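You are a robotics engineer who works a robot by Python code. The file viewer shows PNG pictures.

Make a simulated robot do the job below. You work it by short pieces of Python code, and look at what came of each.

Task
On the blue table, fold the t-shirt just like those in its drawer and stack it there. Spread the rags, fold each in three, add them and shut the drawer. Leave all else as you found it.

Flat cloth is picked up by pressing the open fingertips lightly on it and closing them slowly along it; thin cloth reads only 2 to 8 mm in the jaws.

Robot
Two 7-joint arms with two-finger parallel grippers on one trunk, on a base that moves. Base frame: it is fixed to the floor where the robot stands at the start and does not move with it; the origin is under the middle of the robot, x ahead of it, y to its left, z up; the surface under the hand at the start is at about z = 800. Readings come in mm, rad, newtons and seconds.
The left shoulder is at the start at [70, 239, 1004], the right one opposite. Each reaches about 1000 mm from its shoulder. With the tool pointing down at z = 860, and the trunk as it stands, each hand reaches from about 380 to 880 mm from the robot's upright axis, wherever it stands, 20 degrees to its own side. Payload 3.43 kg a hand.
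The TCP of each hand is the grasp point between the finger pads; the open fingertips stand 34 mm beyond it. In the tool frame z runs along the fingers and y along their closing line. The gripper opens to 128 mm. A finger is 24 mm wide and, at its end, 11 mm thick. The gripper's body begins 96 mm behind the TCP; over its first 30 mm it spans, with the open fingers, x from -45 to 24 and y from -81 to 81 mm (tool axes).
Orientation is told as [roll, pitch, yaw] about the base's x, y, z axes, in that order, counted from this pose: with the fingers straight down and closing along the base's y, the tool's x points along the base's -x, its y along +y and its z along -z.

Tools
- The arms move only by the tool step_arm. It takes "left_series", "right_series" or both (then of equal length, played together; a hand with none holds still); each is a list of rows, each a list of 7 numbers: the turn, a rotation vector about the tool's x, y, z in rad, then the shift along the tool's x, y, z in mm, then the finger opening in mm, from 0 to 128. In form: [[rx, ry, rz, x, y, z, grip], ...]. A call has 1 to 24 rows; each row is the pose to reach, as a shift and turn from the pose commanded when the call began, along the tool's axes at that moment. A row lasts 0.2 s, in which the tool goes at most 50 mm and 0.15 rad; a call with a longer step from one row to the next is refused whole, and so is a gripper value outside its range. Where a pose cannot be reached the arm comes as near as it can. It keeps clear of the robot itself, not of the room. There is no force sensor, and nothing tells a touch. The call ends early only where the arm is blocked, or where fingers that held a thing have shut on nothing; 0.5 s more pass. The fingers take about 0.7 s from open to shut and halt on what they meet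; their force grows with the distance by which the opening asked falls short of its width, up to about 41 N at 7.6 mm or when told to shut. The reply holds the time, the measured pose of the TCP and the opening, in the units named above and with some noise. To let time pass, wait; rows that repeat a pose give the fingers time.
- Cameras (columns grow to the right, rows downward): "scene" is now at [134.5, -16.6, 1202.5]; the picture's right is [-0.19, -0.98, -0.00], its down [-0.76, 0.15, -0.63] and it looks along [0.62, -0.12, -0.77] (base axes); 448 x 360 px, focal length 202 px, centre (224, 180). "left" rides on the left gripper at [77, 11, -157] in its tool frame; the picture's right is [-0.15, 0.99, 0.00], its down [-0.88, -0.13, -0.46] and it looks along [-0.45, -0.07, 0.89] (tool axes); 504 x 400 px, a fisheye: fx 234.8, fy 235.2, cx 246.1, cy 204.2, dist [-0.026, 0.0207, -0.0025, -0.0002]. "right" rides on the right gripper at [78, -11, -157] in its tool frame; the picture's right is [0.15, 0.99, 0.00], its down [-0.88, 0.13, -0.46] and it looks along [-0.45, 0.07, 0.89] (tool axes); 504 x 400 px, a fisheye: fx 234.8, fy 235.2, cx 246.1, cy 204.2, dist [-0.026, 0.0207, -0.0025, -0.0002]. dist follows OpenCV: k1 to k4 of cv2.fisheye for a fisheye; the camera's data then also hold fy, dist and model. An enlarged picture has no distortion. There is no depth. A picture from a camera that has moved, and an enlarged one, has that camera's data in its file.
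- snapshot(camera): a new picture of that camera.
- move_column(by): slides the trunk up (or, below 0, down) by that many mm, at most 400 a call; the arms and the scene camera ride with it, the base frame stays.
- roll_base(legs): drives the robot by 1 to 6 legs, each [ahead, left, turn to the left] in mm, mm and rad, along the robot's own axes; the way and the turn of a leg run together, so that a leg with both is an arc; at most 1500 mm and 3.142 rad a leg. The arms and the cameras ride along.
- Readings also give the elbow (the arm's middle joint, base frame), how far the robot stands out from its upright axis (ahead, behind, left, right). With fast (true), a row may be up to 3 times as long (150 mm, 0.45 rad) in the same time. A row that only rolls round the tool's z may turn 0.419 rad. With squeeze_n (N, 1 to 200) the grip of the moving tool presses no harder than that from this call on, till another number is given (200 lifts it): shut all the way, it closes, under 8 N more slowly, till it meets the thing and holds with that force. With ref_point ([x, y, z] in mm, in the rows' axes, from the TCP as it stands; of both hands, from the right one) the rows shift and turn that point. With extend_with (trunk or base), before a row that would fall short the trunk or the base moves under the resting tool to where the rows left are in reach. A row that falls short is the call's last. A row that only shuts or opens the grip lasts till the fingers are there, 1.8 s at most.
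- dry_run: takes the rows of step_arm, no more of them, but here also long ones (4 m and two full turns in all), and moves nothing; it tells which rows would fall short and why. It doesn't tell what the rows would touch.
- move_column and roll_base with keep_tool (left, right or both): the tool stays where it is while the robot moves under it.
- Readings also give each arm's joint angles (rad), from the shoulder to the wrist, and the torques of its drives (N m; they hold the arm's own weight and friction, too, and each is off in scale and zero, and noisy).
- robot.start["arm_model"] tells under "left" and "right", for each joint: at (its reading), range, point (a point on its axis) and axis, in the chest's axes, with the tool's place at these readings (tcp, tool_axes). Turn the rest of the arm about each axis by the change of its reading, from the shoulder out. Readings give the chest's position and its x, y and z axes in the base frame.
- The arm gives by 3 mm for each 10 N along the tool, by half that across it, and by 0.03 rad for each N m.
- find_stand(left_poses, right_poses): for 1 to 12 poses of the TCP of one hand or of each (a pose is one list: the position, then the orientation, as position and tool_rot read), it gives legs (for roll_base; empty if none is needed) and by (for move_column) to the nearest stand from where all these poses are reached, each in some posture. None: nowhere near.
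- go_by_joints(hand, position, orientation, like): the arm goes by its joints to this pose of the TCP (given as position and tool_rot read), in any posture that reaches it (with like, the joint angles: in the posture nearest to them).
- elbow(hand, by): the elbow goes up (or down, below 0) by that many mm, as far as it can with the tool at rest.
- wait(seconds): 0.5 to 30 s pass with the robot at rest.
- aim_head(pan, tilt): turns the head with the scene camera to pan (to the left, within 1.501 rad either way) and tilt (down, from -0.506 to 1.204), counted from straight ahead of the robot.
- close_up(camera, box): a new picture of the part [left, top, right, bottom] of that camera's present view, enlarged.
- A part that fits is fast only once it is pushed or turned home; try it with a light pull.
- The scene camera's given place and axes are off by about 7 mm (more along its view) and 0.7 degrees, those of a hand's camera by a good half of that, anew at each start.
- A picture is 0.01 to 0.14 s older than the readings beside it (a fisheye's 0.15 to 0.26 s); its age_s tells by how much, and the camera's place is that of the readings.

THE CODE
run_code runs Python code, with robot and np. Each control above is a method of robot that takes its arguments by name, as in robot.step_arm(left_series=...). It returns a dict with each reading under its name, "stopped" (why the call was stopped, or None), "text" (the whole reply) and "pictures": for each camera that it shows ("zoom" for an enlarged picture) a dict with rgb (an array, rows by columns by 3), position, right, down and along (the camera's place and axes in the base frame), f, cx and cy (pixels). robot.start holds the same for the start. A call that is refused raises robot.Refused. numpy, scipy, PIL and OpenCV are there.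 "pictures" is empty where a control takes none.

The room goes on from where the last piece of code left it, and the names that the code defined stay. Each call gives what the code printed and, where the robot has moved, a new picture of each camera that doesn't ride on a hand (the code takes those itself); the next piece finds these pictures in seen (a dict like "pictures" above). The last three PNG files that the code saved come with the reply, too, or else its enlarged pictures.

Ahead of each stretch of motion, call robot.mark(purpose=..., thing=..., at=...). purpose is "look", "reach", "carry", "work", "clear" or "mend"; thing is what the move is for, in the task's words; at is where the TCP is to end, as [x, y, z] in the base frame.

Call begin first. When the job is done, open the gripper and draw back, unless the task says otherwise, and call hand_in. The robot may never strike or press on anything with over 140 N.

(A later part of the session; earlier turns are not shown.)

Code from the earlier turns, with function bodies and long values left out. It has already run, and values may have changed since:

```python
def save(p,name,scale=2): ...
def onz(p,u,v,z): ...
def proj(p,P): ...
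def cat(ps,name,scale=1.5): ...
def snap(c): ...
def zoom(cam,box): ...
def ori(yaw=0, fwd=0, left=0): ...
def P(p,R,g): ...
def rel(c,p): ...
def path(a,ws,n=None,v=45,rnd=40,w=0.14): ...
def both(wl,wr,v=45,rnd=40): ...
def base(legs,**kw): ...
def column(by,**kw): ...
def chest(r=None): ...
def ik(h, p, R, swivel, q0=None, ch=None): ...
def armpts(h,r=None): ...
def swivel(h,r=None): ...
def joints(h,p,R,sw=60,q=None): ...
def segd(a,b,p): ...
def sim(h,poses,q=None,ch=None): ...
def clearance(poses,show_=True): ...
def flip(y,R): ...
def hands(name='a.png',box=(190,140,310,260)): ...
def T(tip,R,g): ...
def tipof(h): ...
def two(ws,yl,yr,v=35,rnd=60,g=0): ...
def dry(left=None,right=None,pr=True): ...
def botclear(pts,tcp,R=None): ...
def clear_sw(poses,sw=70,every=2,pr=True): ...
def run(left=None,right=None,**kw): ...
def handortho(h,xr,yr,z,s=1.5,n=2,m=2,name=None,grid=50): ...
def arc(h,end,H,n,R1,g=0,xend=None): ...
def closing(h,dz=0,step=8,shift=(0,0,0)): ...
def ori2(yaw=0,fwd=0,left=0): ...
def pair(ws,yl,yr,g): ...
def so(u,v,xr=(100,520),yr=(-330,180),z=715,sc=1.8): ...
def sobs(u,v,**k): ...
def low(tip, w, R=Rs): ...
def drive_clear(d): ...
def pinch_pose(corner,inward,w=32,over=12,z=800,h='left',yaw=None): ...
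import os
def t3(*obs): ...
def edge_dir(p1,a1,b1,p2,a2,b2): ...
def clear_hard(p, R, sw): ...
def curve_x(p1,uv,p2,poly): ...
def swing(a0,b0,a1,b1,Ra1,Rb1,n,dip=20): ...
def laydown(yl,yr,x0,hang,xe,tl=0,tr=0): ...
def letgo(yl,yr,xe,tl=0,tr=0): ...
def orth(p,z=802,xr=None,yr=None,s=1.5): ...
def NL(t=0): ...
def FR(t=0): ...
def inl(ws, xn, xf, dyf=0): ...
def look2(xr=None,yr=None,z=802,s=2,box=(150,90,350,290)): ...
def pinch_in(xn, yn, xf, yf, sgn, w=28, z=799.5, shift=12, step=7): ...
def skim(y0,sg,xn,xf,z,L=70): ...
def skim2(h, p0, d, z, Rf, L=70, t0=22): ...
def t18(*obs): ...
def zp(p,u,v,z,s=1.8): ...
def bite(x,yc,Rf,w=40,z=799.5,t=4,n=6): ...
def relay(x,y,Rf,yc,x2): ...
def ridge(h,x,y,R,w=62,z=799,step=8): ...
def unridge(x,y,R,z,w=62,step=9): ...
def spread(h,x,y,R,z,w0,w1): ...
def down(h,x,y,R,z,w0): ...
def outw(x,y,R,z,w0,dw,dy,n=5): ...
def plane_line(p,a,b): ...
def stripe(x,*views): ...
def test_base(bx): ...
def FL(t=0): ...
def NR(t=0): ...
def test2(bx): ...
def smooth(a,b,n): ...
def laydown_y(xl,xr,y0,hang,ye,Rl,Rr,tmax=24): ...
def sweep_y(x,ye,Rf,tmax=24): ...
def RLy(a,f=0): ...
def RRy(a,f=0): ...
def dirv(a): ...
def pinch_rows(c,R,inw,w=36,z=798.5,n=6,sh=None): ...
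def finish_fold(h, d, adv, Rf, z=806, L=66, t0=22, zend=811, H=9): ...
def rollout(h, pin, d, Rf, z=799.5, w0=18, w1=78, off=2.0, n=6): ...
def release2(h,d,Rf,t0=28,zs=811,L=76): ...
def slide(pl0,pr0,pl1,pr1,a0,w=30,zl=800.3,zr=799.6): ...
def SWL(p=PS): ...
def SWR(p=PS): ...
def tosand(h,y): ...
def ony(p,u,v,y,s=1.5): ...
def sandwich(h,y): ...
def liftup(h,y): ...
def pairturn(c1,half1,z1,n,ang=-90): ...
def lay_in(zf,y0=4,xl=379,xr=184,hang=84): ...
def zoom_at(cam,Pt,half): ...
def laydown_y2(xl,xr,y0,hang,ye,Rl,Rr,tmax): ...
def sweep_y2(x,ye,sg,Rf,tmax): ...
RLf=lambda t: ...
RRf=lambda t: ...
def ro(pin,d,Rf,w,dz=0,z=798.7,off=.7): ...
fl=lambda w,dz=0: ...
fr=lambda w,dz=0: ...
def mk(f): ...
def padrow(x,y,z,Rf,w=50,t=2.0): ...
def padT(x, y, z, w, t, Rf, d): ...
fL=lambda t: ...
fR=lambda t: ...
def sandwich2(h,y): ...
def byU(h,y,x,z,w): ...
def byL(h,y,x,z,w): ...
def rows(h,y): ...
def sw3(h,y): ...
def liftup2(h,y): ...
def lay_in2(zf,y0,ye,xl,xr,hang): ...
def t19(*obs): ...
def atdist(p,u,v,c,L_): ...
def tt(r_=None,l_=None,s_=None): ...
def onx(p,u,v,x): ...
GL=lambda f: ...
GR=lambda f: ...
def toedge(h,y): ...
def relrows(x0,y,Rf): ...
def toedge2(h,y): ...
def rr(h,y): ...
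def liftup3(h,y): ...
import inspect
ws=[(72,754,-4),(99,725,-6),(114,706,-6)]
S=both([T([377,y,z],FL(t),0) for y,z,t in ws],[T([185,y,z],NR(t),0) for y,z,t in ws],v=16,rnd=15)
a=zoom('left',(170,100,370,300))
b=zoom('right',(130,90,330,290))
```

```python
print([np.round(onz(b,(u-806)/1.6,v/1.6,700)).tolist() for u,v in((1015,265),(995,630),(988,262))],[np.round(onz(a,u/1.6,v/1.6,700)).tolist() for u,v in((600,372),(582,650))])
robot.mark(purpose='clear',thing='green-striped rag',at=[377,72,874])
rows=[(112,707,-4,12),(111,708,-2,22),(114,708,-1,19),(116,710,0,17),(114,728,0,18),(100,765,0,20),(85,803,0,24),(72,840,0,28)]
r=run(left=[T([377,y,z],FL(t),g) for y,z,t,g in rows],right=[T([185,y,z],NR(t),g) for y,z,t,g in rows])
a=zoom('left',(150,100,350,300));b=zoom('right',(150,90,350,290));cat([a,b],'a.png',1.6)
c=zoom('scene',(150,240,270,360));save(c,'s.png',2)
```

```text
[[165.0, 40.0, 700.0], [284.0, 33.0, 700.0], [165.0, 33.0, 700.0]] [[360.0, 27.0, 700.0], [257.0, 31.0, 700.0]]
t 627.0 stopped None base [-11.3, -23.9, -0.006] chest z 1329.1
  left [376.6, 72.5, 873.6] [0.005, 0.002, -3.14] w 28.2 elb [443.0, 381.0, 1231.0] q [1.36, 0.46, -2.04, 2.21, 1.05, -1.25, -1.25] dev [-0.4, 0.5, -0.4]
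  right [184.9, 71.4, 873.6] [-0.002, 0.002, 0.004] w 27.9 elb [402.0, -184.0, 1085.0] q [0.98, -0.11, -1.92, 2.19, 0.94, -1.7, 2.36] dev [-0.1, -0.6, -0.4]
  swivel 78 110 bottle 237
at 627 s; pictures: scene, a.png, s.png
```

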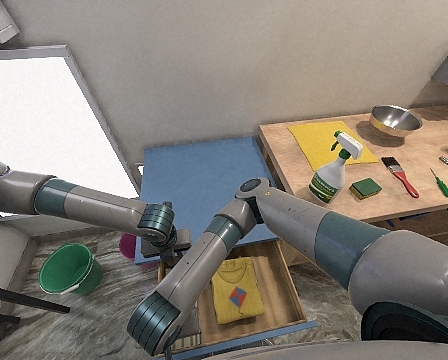

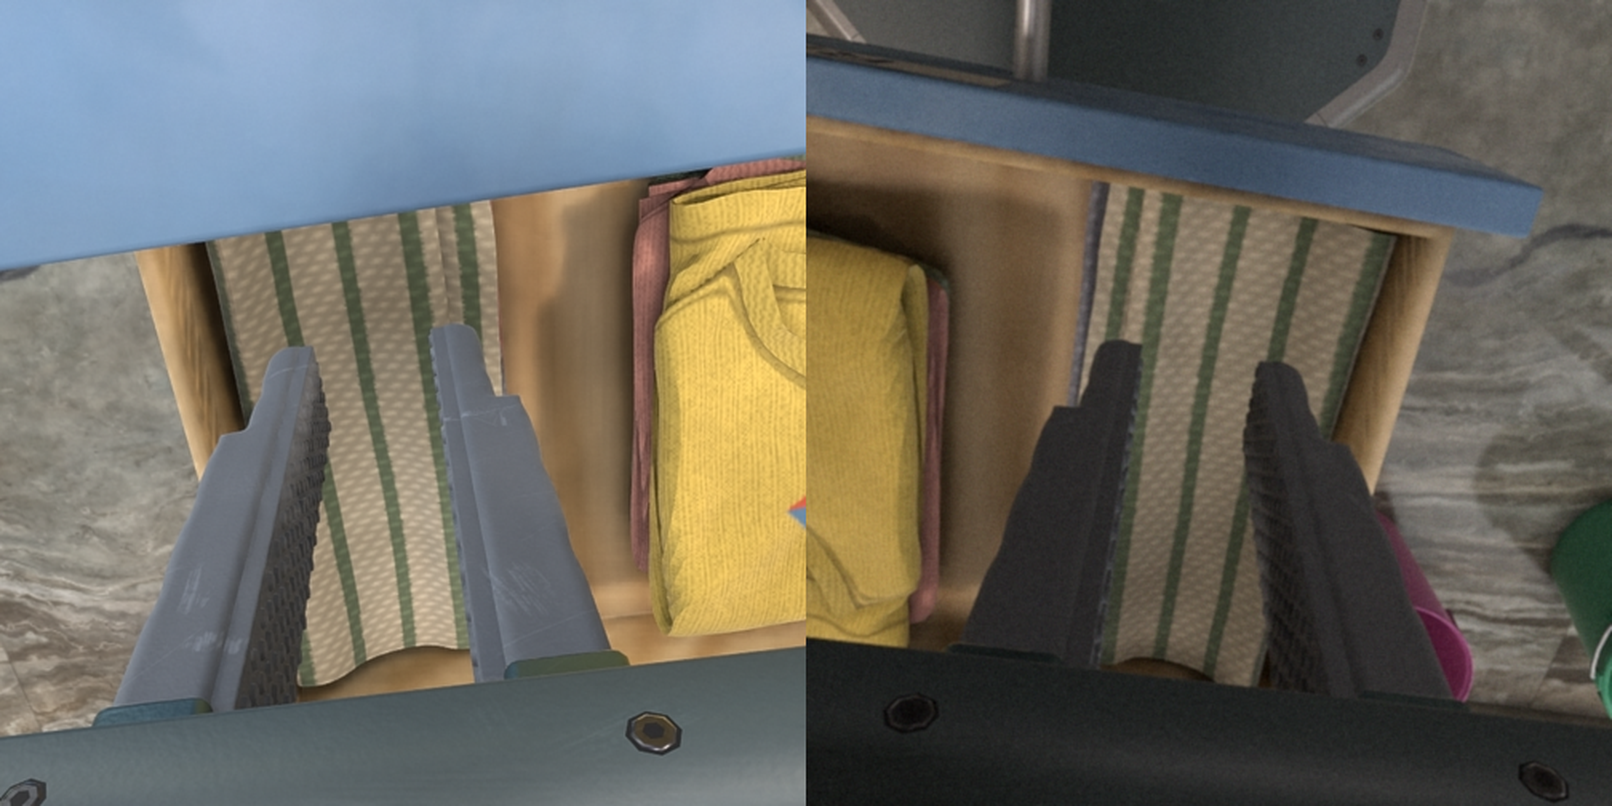

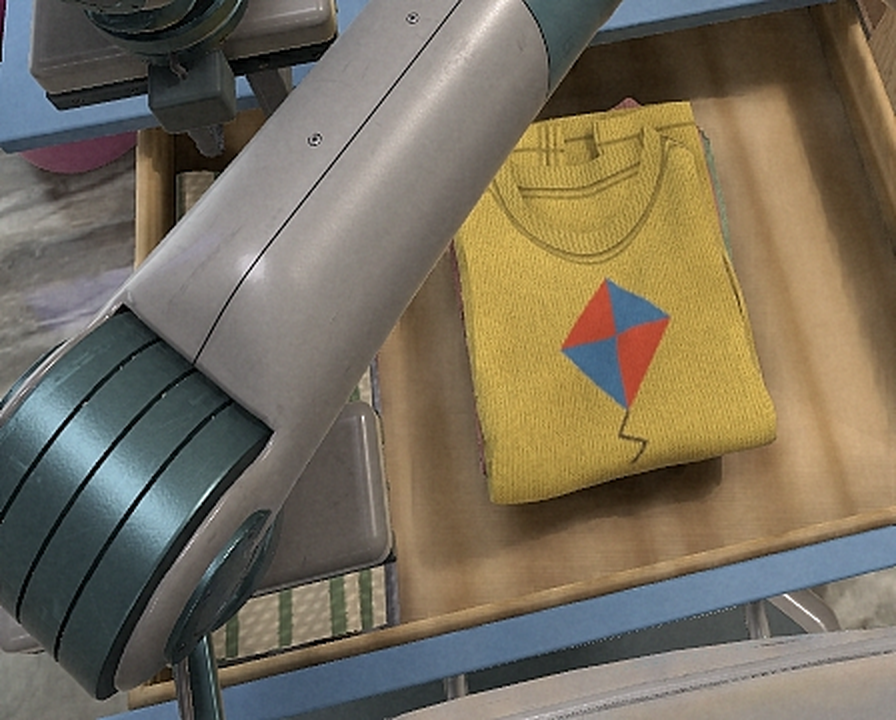

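```python
print('bottle clearance',drive_clear([-135,0,0]))
robot.mark(purpose='reach',thing='drawer handle',at=[76,-100,721])
r=base([[-135,0,0]])
a=snap('scene');save(a,'s.png',2.5)
b=snap('left');c=snap('right');cat([b,c],'a.png',1.8)
```

```text
bottle clearance 237.17478015622976
t 629.1 stopped None base [-143.1, -21.0, -0.003] chest z 1329.1
  left [242.6, 72.4, 873.2] [0.005, 0.0, -3.14] w 28.2 elb [309.0, 381.0, 1231.0] q [1.36, 0.46, -2.04, 2.21, 1.05, -1.25, -1.25] dev [0.0, 0.0, 0.0]
  right [50.9, 71.6, 873.3] [-0.004, 0.002, 0.004] w 27.9 elb [268.0, -183.0, 1085.0] q [0.98, -0.11, -1.92, 2.19, 0.94, -1.71, 2.36] dev [0.0, 0.0, 0.0]
at 629 s; pictures: scene, s.png, a.png
```

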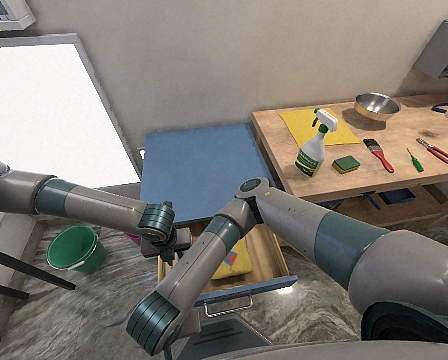

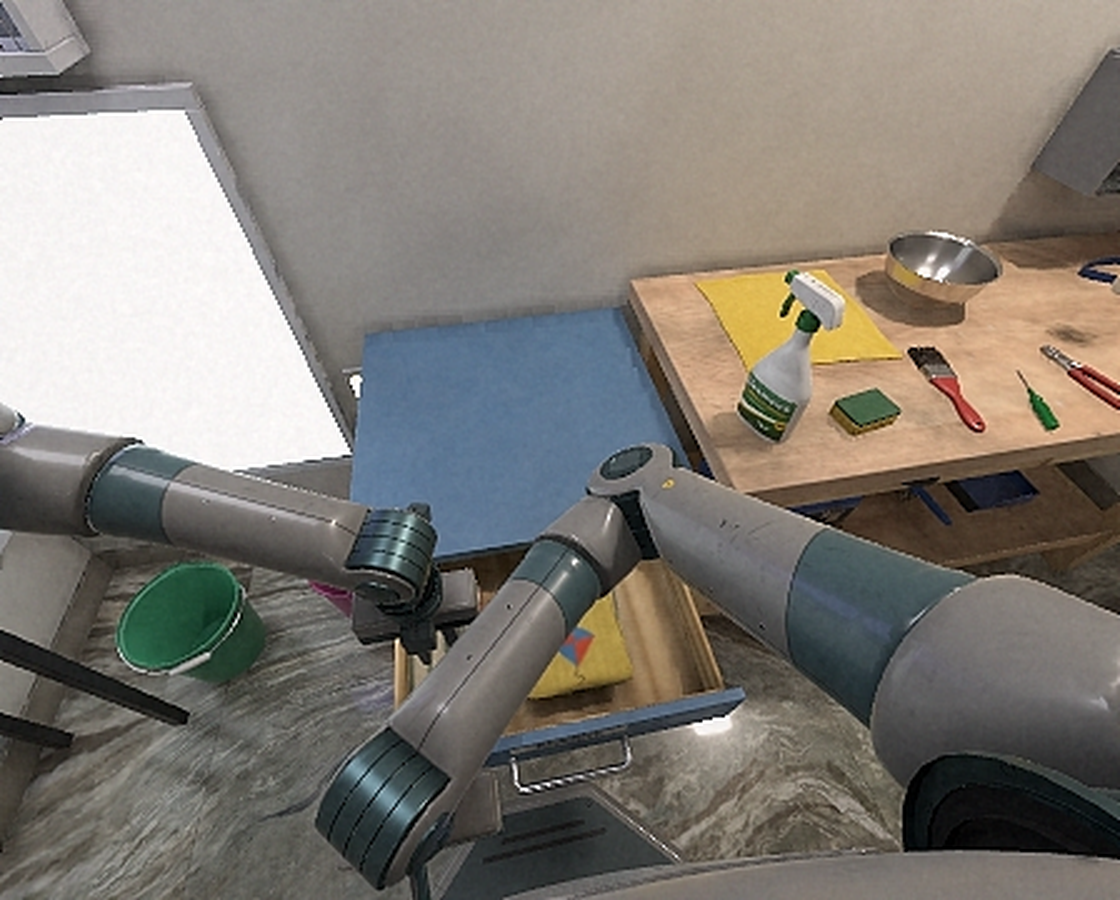

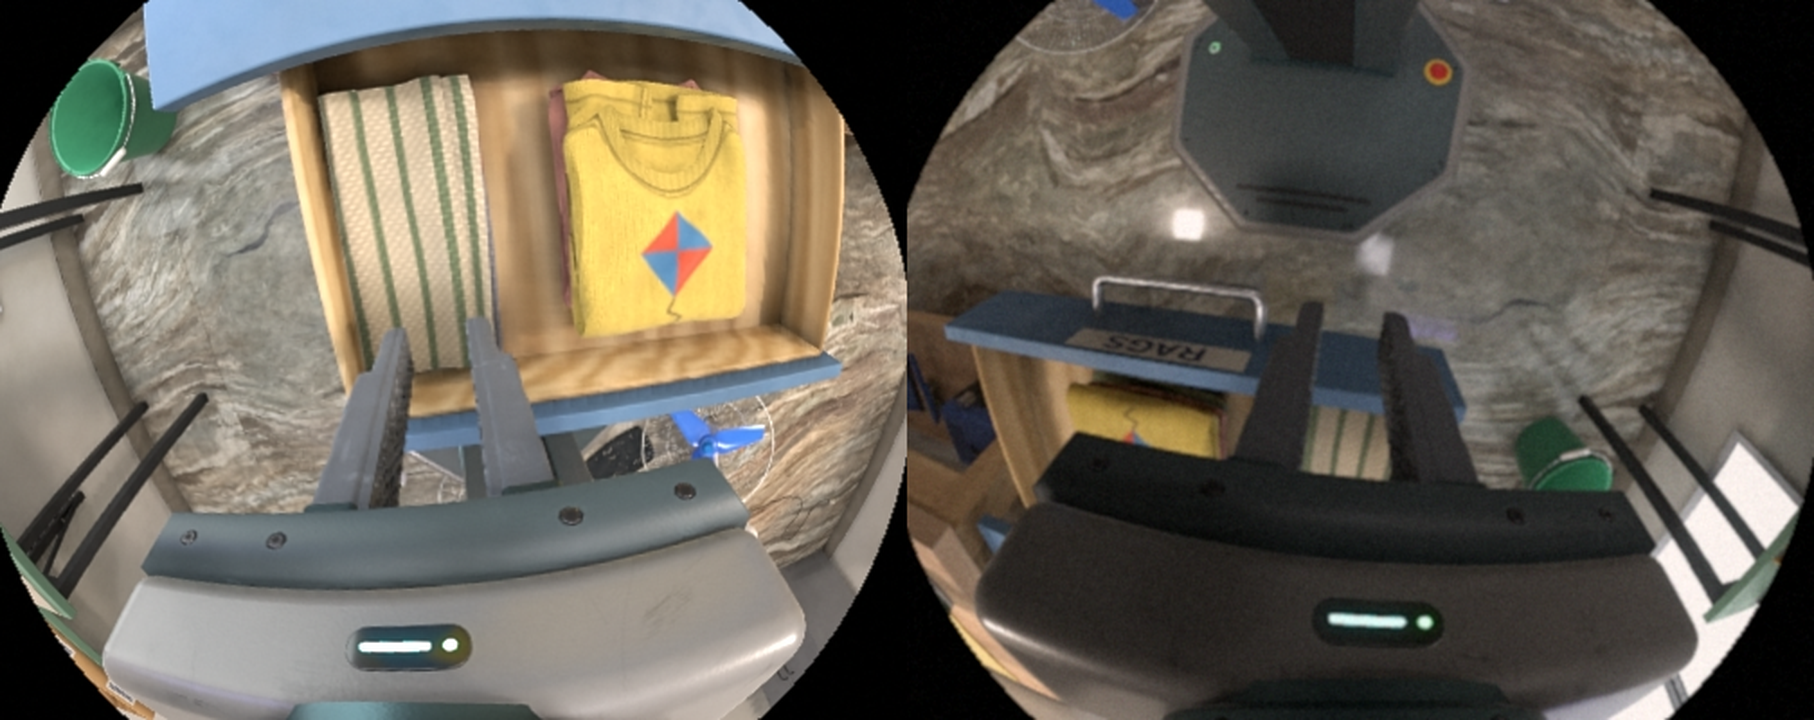

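```python
a=zoom('left',(130,25,320,215));a2=zoom('left',(270,25,460,215));cat([a,a2],'a.png',1.7)
pl=snap('left')
im=orth(pl,700,(100,440),(-330,170),2.5);os.remove('_o.png');save(im,'o.png',1)
h1=zoom('right',(85,125,215,215));h2=zoom('scene',(190,275,270,335));cat([h1,h2],'h.png',1.6)
print(h1['rgb'].shape,h2['rgb'].shape)
for p in(h1,h2): print([np.round(proj(p,[82,y,704])*1.6).tolist() for y in(-20,-78,-136)])
```

```text
(504, 504, 3) (360, 448, 3)
[[645.0, 393.0], [452.0, 365.0], [254.0, 336.0]]
[[209.0, 381.0], [358.0, 347.0], [503.0, 313.0]]
at 629 s; pictures: a.png, o.png, h.png
```

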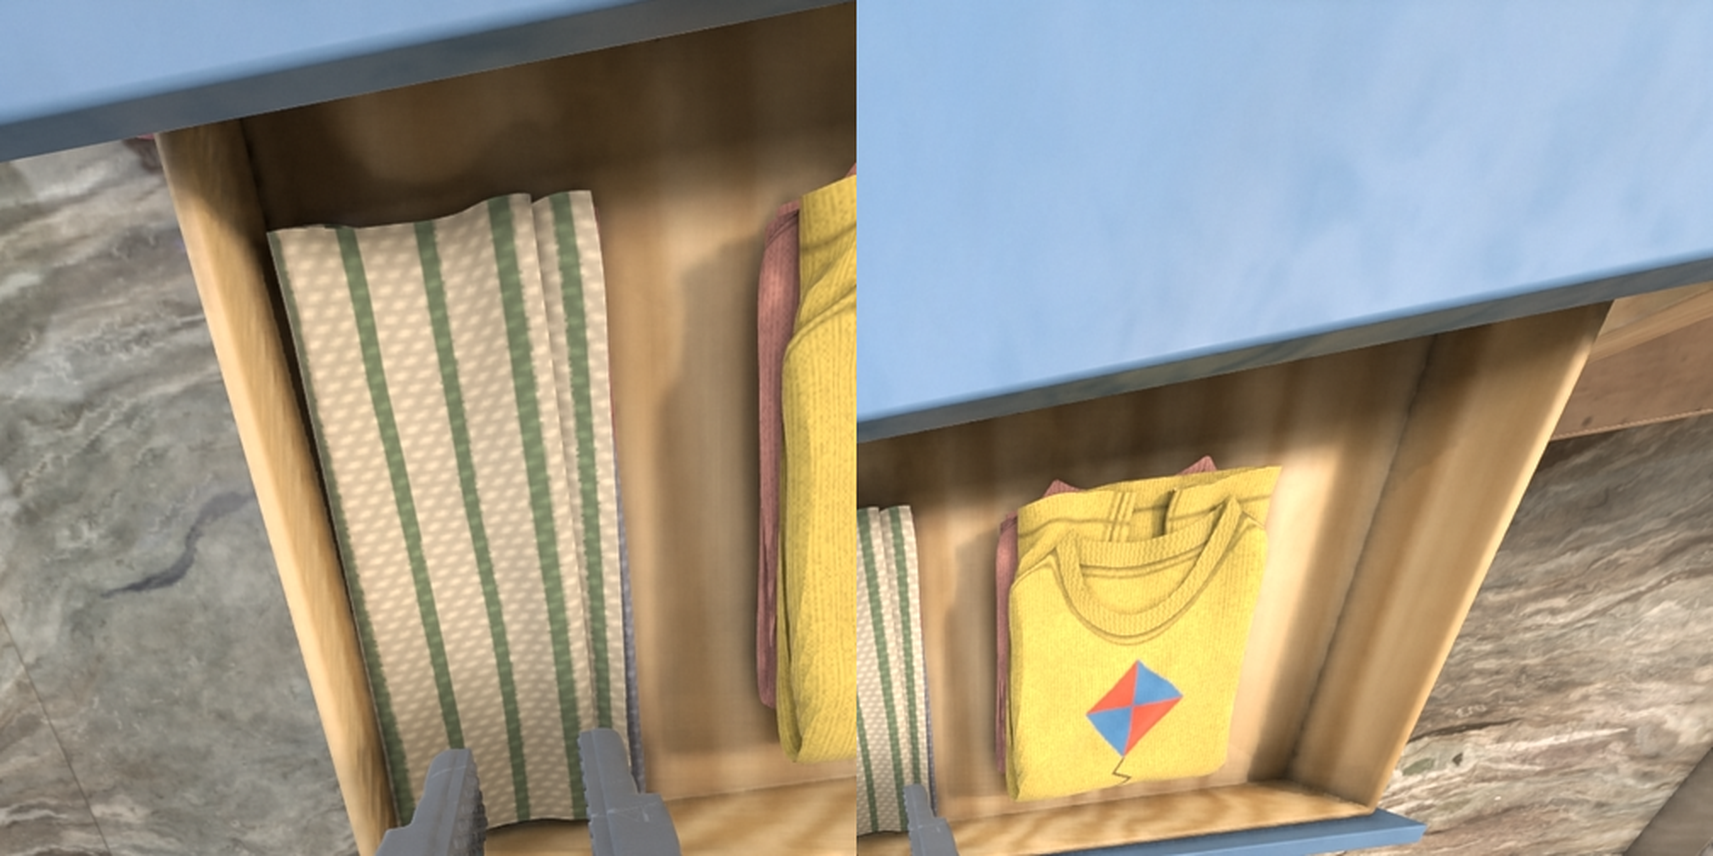

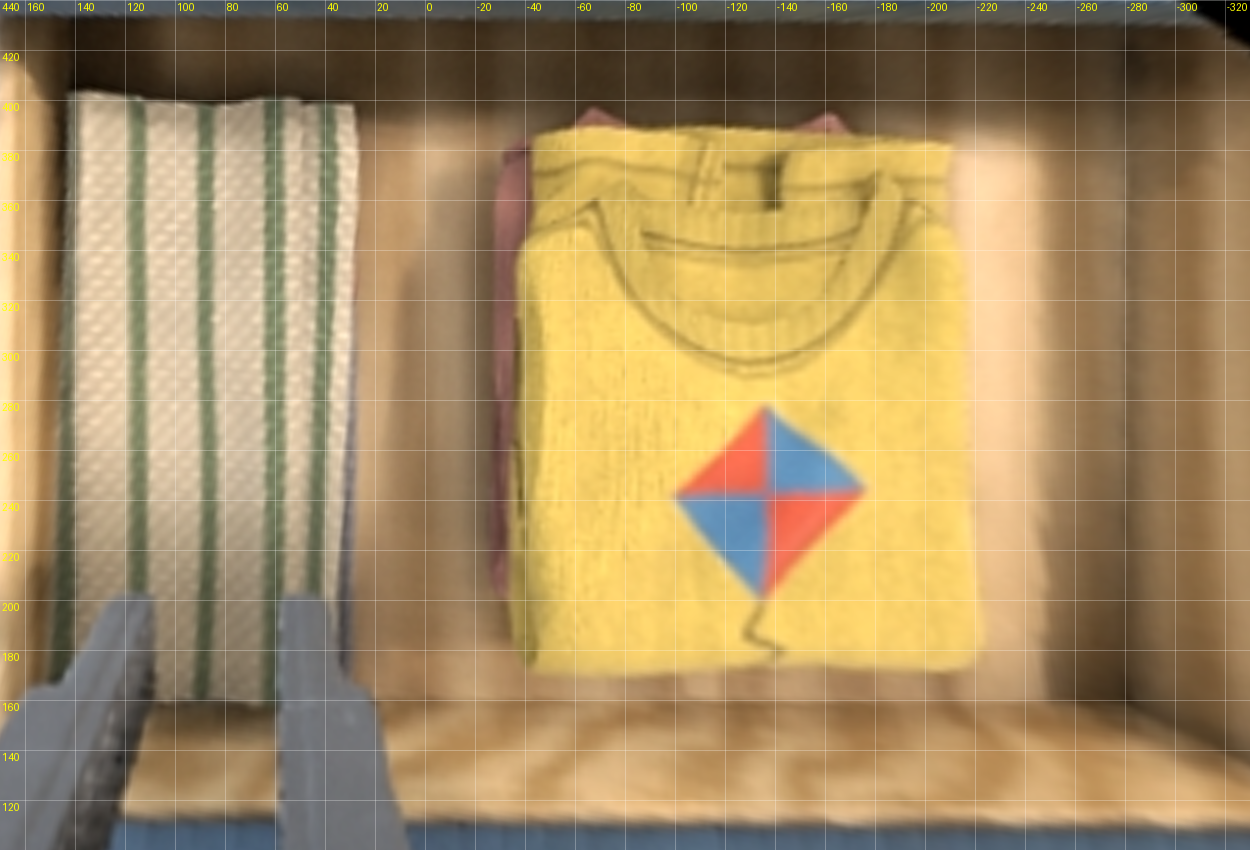

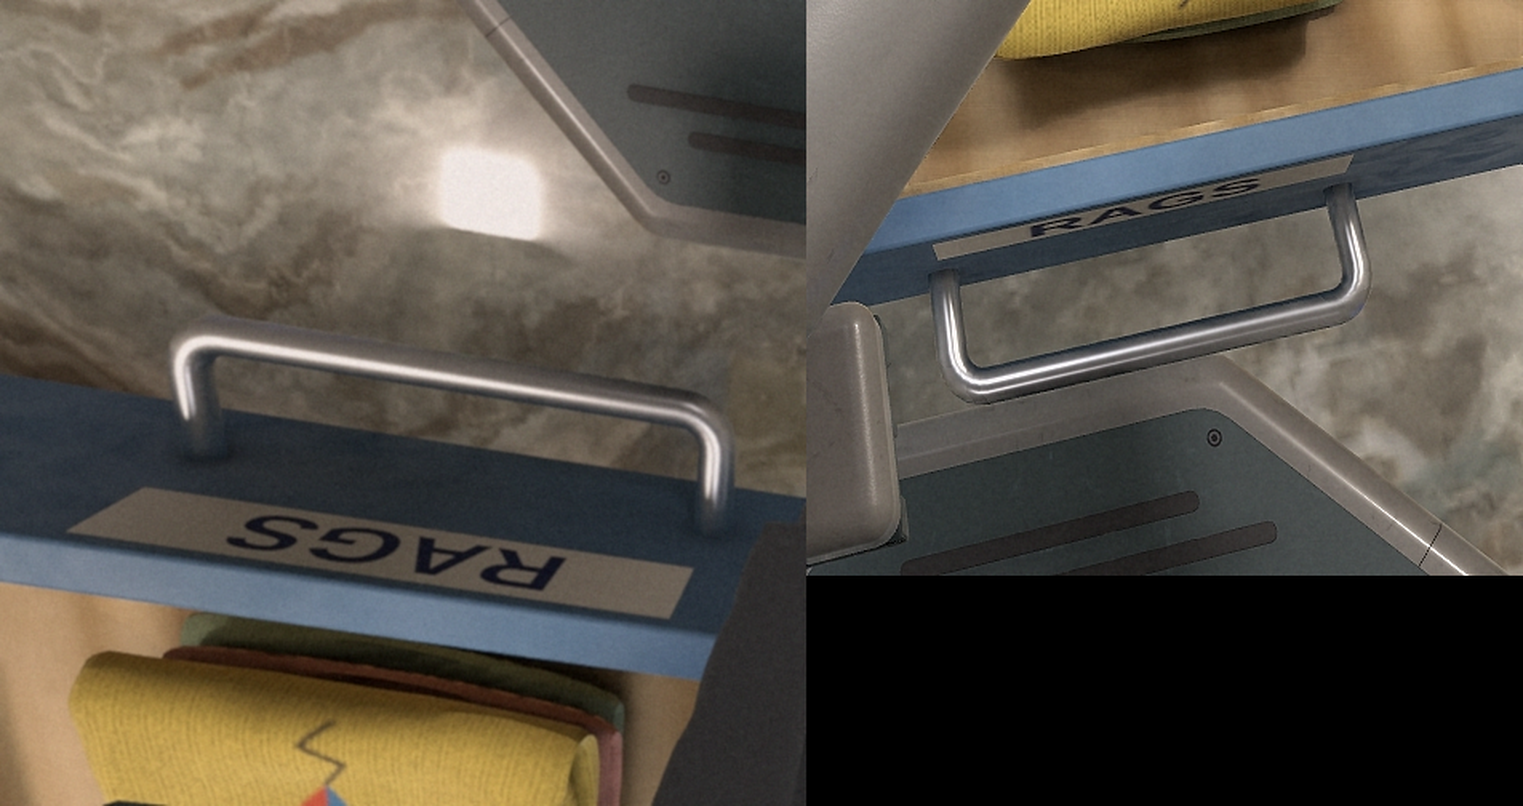

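```python
Rh=ori(90,20);bar=np.array([83.5,-100,704.]);G=bar-18*Rh[:,2]
S=both([P([255,170,930],FL(0),50),P([270,260,960],FL(0),60)],[P([58,-60,840],ori(70,10),30),P(G-65*Rh[:,2],Rh,30),P(G,Rh,30)],v=40,rnd=25)
print(len(S['right']),[np.round(p[0]).tolist() for p in S['right']])
dry(**S)
close=[P(G+np.array([d,-0.011*d,0]),Rh,0) for d in (100,200,304)]
dry(right=[S['right'][len(S['right'])//2],S['right'][-1]]+close)
clear_sw(S['right']+close,100,2)
```

```text
13 [[52.0, 57.0, 870.0], [53.0, 42.0, 866.0], [53.0, 27.0, 862.0], [54.0, 12.0, 858.0], [55.0, -3.0, 854.0], [56.0, -18.0, 851.0], [57.0, -33.0, 847.0], [57.0, -47.0, 842.0], [57.0, -62.0, 833.0], [57.0, -77.0, 816.0], [56.0, -91.0, 794.0], [64.0, -100.0, 758.0], [77.0, -100.0, 721.0]]
DRY every row is in reach
DRY every row is in reach
bottle clearance at swivel 100 [304, 287, 268, 247, 230, 231, 226, 213, 201]
at 629 s; pictures: scene
```

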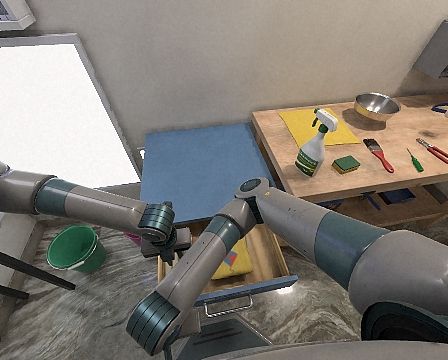

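```python
robot.mark(purpose='reach',thing='drawer handle',at=G.round().tolist())
S['right']=S['right'][:-1]+[P(G-14*Rh[:,2],Rh,30),P(G,Rh,30)];S['left']=S['left']+[S['left'][-1]]
r=run(**S)
a=zoom('right',(160,110,340,290));b=zoom('scene',(180,240,300,360));cat([a,b],'a.png',1.6)
```

```text
t 632.6 stopped None base [-143.1, -21.1, -0.003] chest z 1330.0
  left [269.5, 260.4, 960.3] [0.0, 0.005, 3.14] w 61.1 elb [184.0, 560.0, 1329.0] q [1.63, 0.99, -2.11, 2.34, 1.23, -1.2, -1.73] dev [-0.5, 0.4, 0.3]
  right [77.1, -100.0, 721.0] [-0.353, 0.0, 1.566] w 31.0 elb [229.0, -324.0, 1036.0] q [0.86, 0.2, -2.43, 2.16, 0.19, -1.65, 0.87] dev [-0.2, 0.0, 0.1]
  swivel 71 101 bottle 229
at 633 s; pictures: scene, a.png
```

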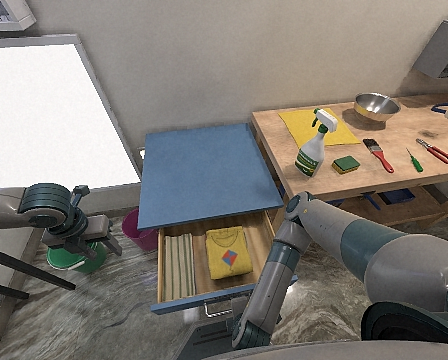

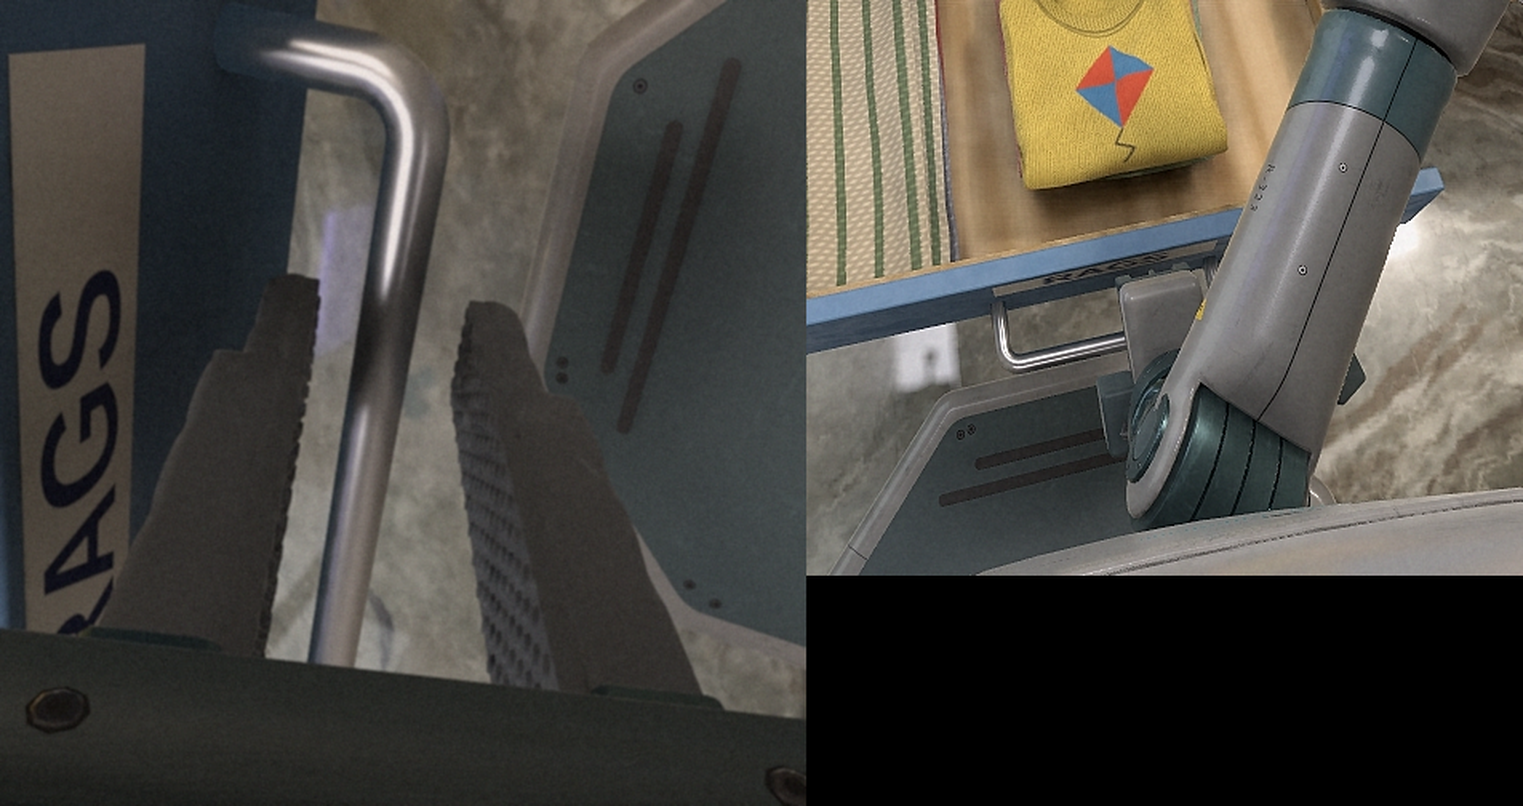

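```python
robot.mark(purpose='work',thing='drawer',at=[381,-103,721])
def Gd(d,g=0): return P(G+np.array([d,-0.011*d,0]),Rh,g)
r=run(right=[Gd(0,0)]+[Gd(d) for d in (5,16,32,52,74,96,116,132,142)],squeeze_n=22)
a=zoom('scene',(150,190,290,302));b=snap('left');cat([a,b],'a.png',2)
```

```text
t 636.0 stopped None base [-143.1, -21.0, -0.003] chest z 1329.4
  left [269.3, 260.2, 960.3] [0.0, 0.005, 3.14] w 61.1 elb [184.0, 560.0, 1329.0] q [1.63, 0.99, -2.11, 2.34, 1.23, -1.2, -1.73] dev [-0.7, 0.2, 0.3]
  right [217.2, -101.7, 721.5] [-0.344, 0.002, 1.567] w 11.8 elb [248.0, -390.0, 1081.0] q [0.96, 0.37, -2.16, 2.03, 0.33, -1.4, 0.52] dev [-2.1, -0.1, 0.6]
  swivel 71 88 bottle 189
at 636 s; pictures: scene, a.png
```

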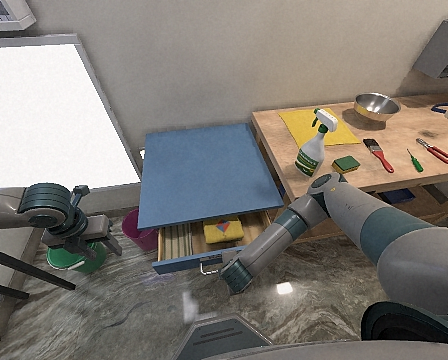

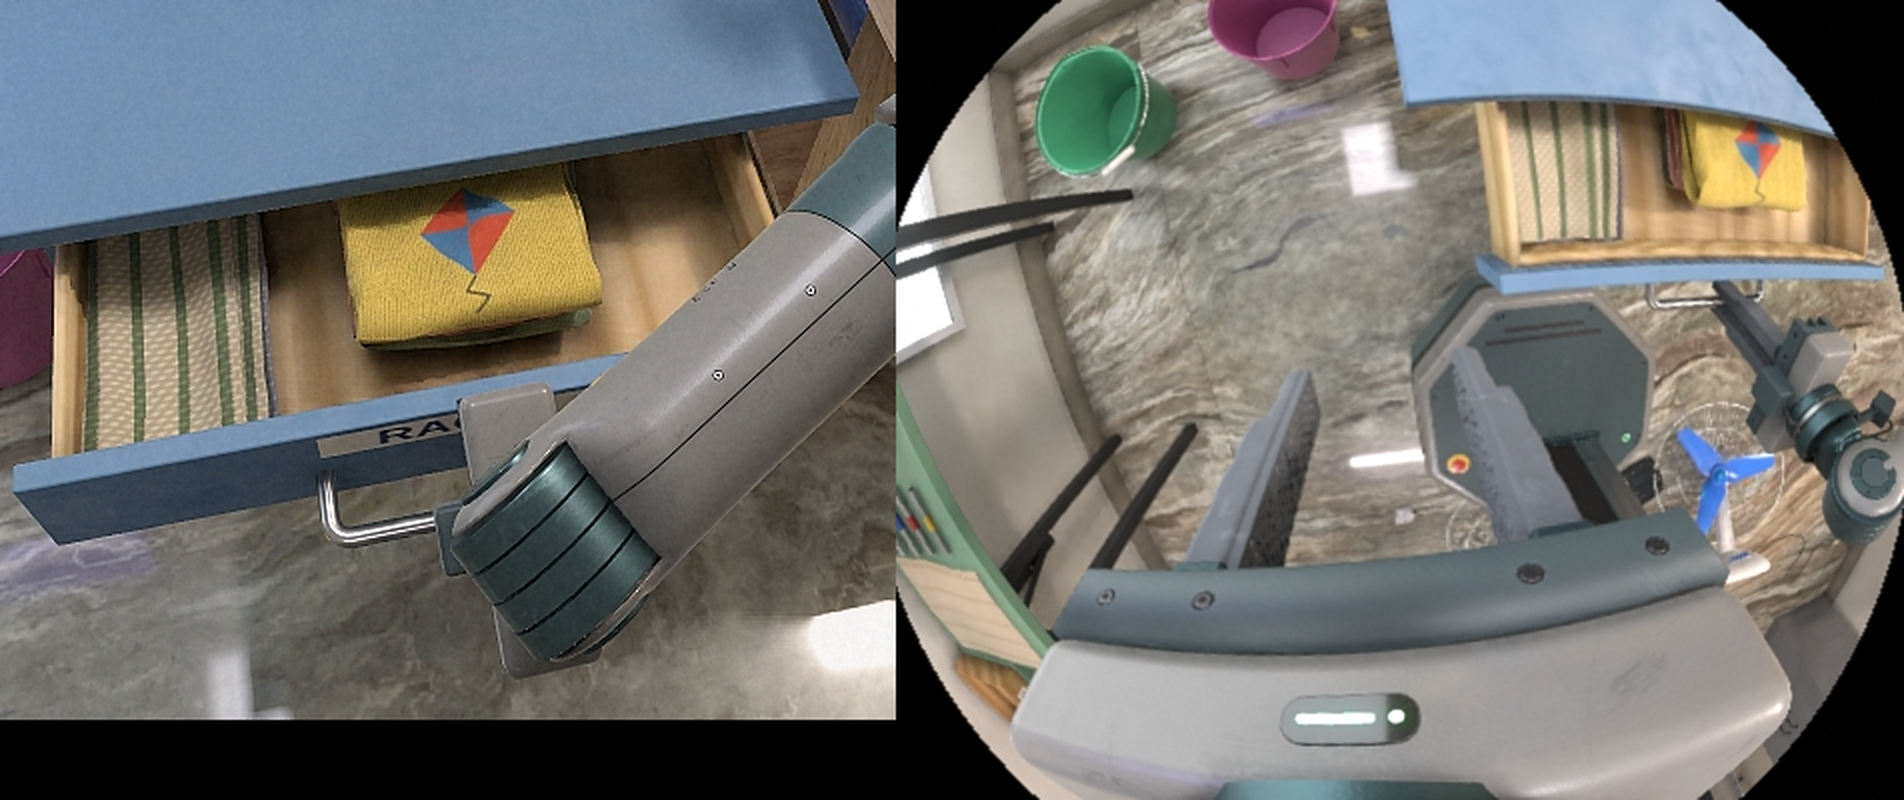

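```python
r=run(right=[Gd(d) for d in (152,170,192,214,236,256,273,287,297,303,307,309)])
a=zoom('scene',(140,180,290,300));b=zoom('left',(260,0,460,200));cat([a,b],'a.png',2)
print(r['right_joint torques'])
```

```text
t 638.6 stopped None base [-143.3, -21.0, -0.003] chest z 1329.4
  left [268.3, 260.3, 960.9] [0.0, 0.005, 3.14] w 61.1 elb [184.0, 560.0, 1329.0] q [1.63, 0.99, -2.11, 2.34, 1.23, -1.2, -1.73] dev [-1.7, 0.3, 0.9]
  right [379.3, -103.4, 721.7] [-0.34, 0.0, 1.567] w 11.8 elb [288.0, -381.0, 1139.0] q [1.13, 0.35, -2.1, 1.69, 0.59, -1.07, 0.26] dev [-7.0, -0.0, 0.8]
  swivel 71 76 bottle 167
[30.96, 4.05, 8.03, -3.9, -2.82, -0.86, -0.03]
at 639 s; pictures: scene, a.png
```

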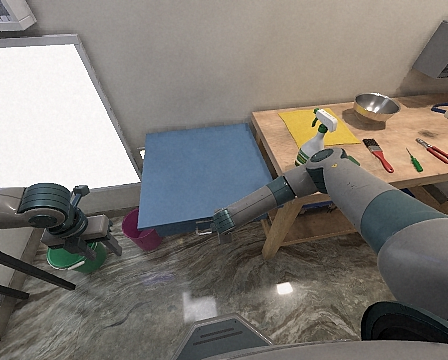

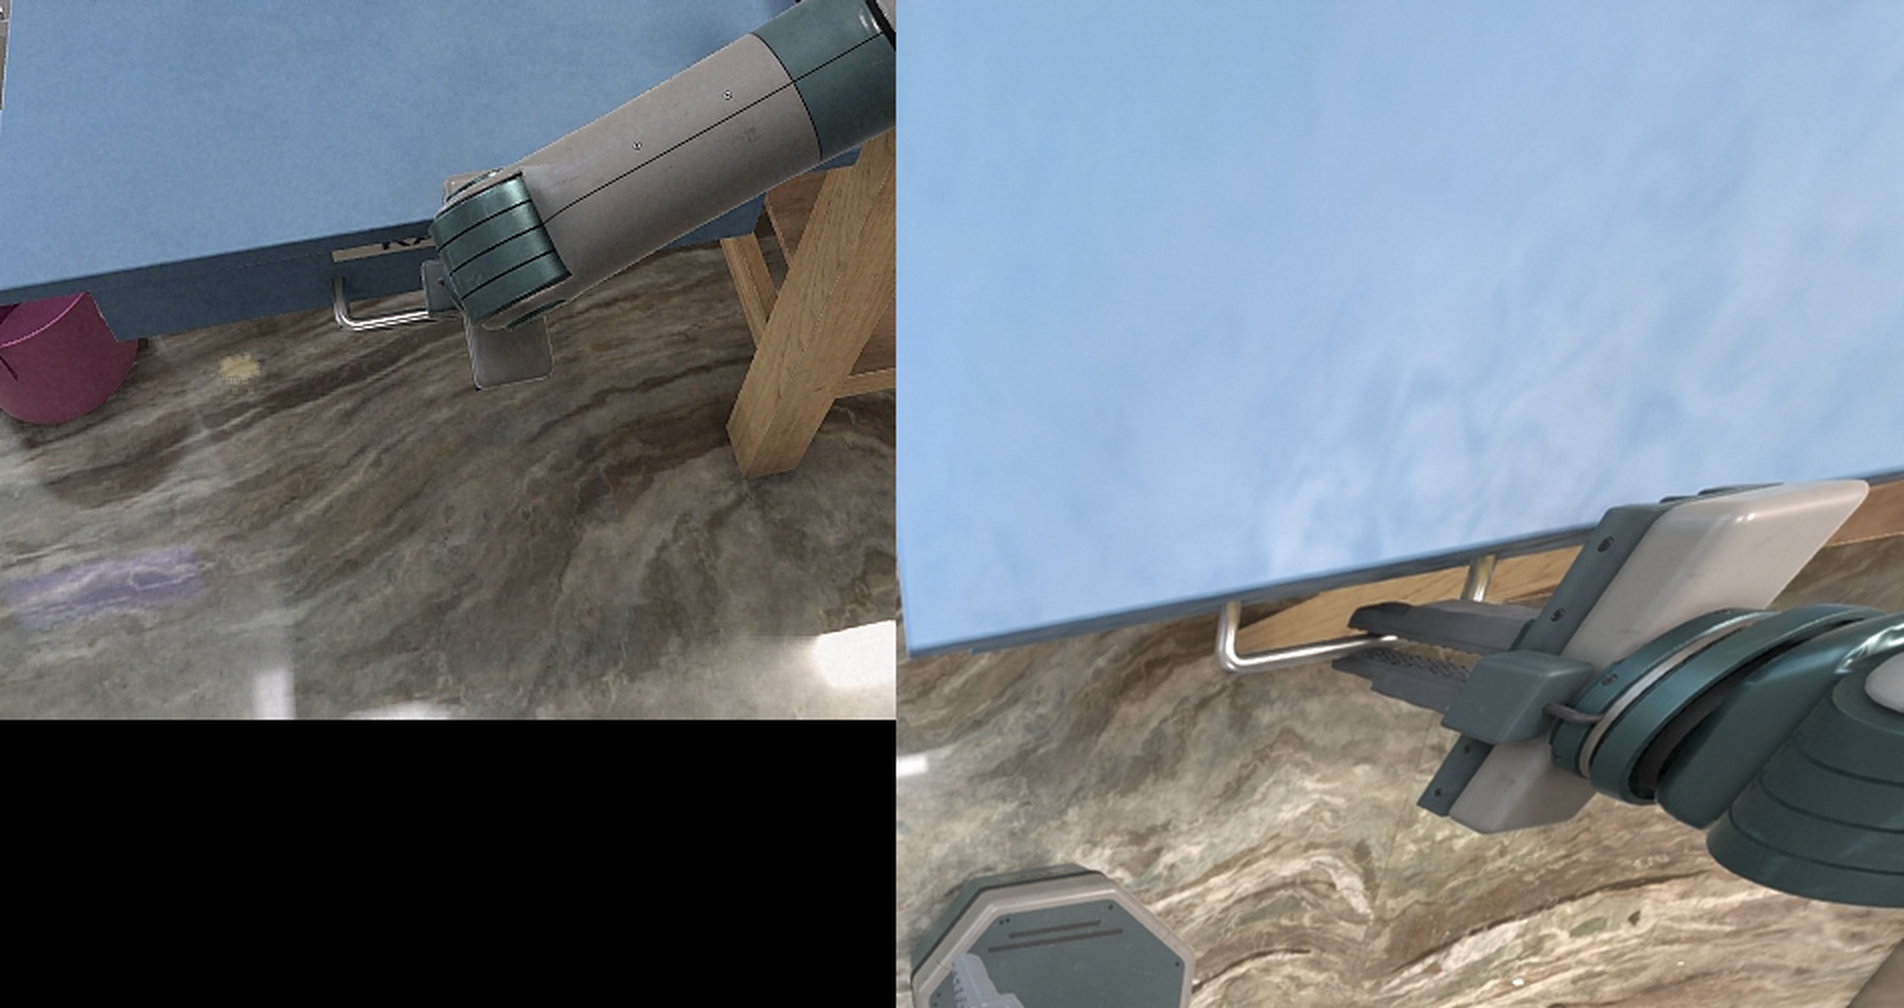

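```python
robot.mark(purpose='clear',thing='drawer',at=[250,-260,950])
E=G+np.array([303,-3.4,0])
r1=[P(E+np.array([1,0,0]),Rh,20),P(E,Rh,30)]
r2=path(r1[-1],[P(E-60*Rh[:,2],Rh,30),P([315,-160,880],ori(75,12),45),P([250,-260,950],ori(55,0),60)],v=38,rnd=20)
print([np.round(p[0]).tolist() for p in r2]);clear_sw(r1+r2,70,1)
r=run(right=r1+r2,squeeze_n=200)
a=zoom('scene',(130,170,300,300));save(a,'a.png',3)
b=snap('right');c=snap('left');cat([c,b],'b.png',1.8)
s=snap('scene');cat([robot.start['pictures']['scene'],s],'s.png',2)
```

```text
[[368.0, -103.0, 755.0], [355.0, -109.0, 787.0], [343.0, -125.0, 817.0], [330.0, -141.0, 846.0], [317.0, -158.0, 875.0], [301.0, -182.0, 896.0], [284.0, -208.0, 914.0], [267.0, -234.0, 932.0], [250.0, -260.0, 950.0]]
bottle clearance at swivel 70 [166, 166, 159, 154, 151, 154, 164, 172, 179, 190, 208, 208]
t 641.4 stopped None base [-143.1, -21.0, -0.003] chest z 1329.4
  left [269.6, 259.3, 960.6] [-0.002, 0.005, 3.14] w 61.1 elb [184.0, 560.0, 1329.0] q [1.63, 0.99, -2.11, 2.34, 1.23, -1.2, -1.73] dev [-0.4, -0.7, 0.6]
  right [249.2, -260.7, 949.9] [0.002, 0.0, 0.956] w 59.8 elb [202.0, -583.0, 1281.0] q [1.44, 0.92, -1.92, 2.39, 1.18, -1.32, 0.57] dev [-0.8, -0.7, -0.1]
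  swivel 71 78 bottle 205
at 641 s; pictures: scene, a.png, b.png, s.png
```

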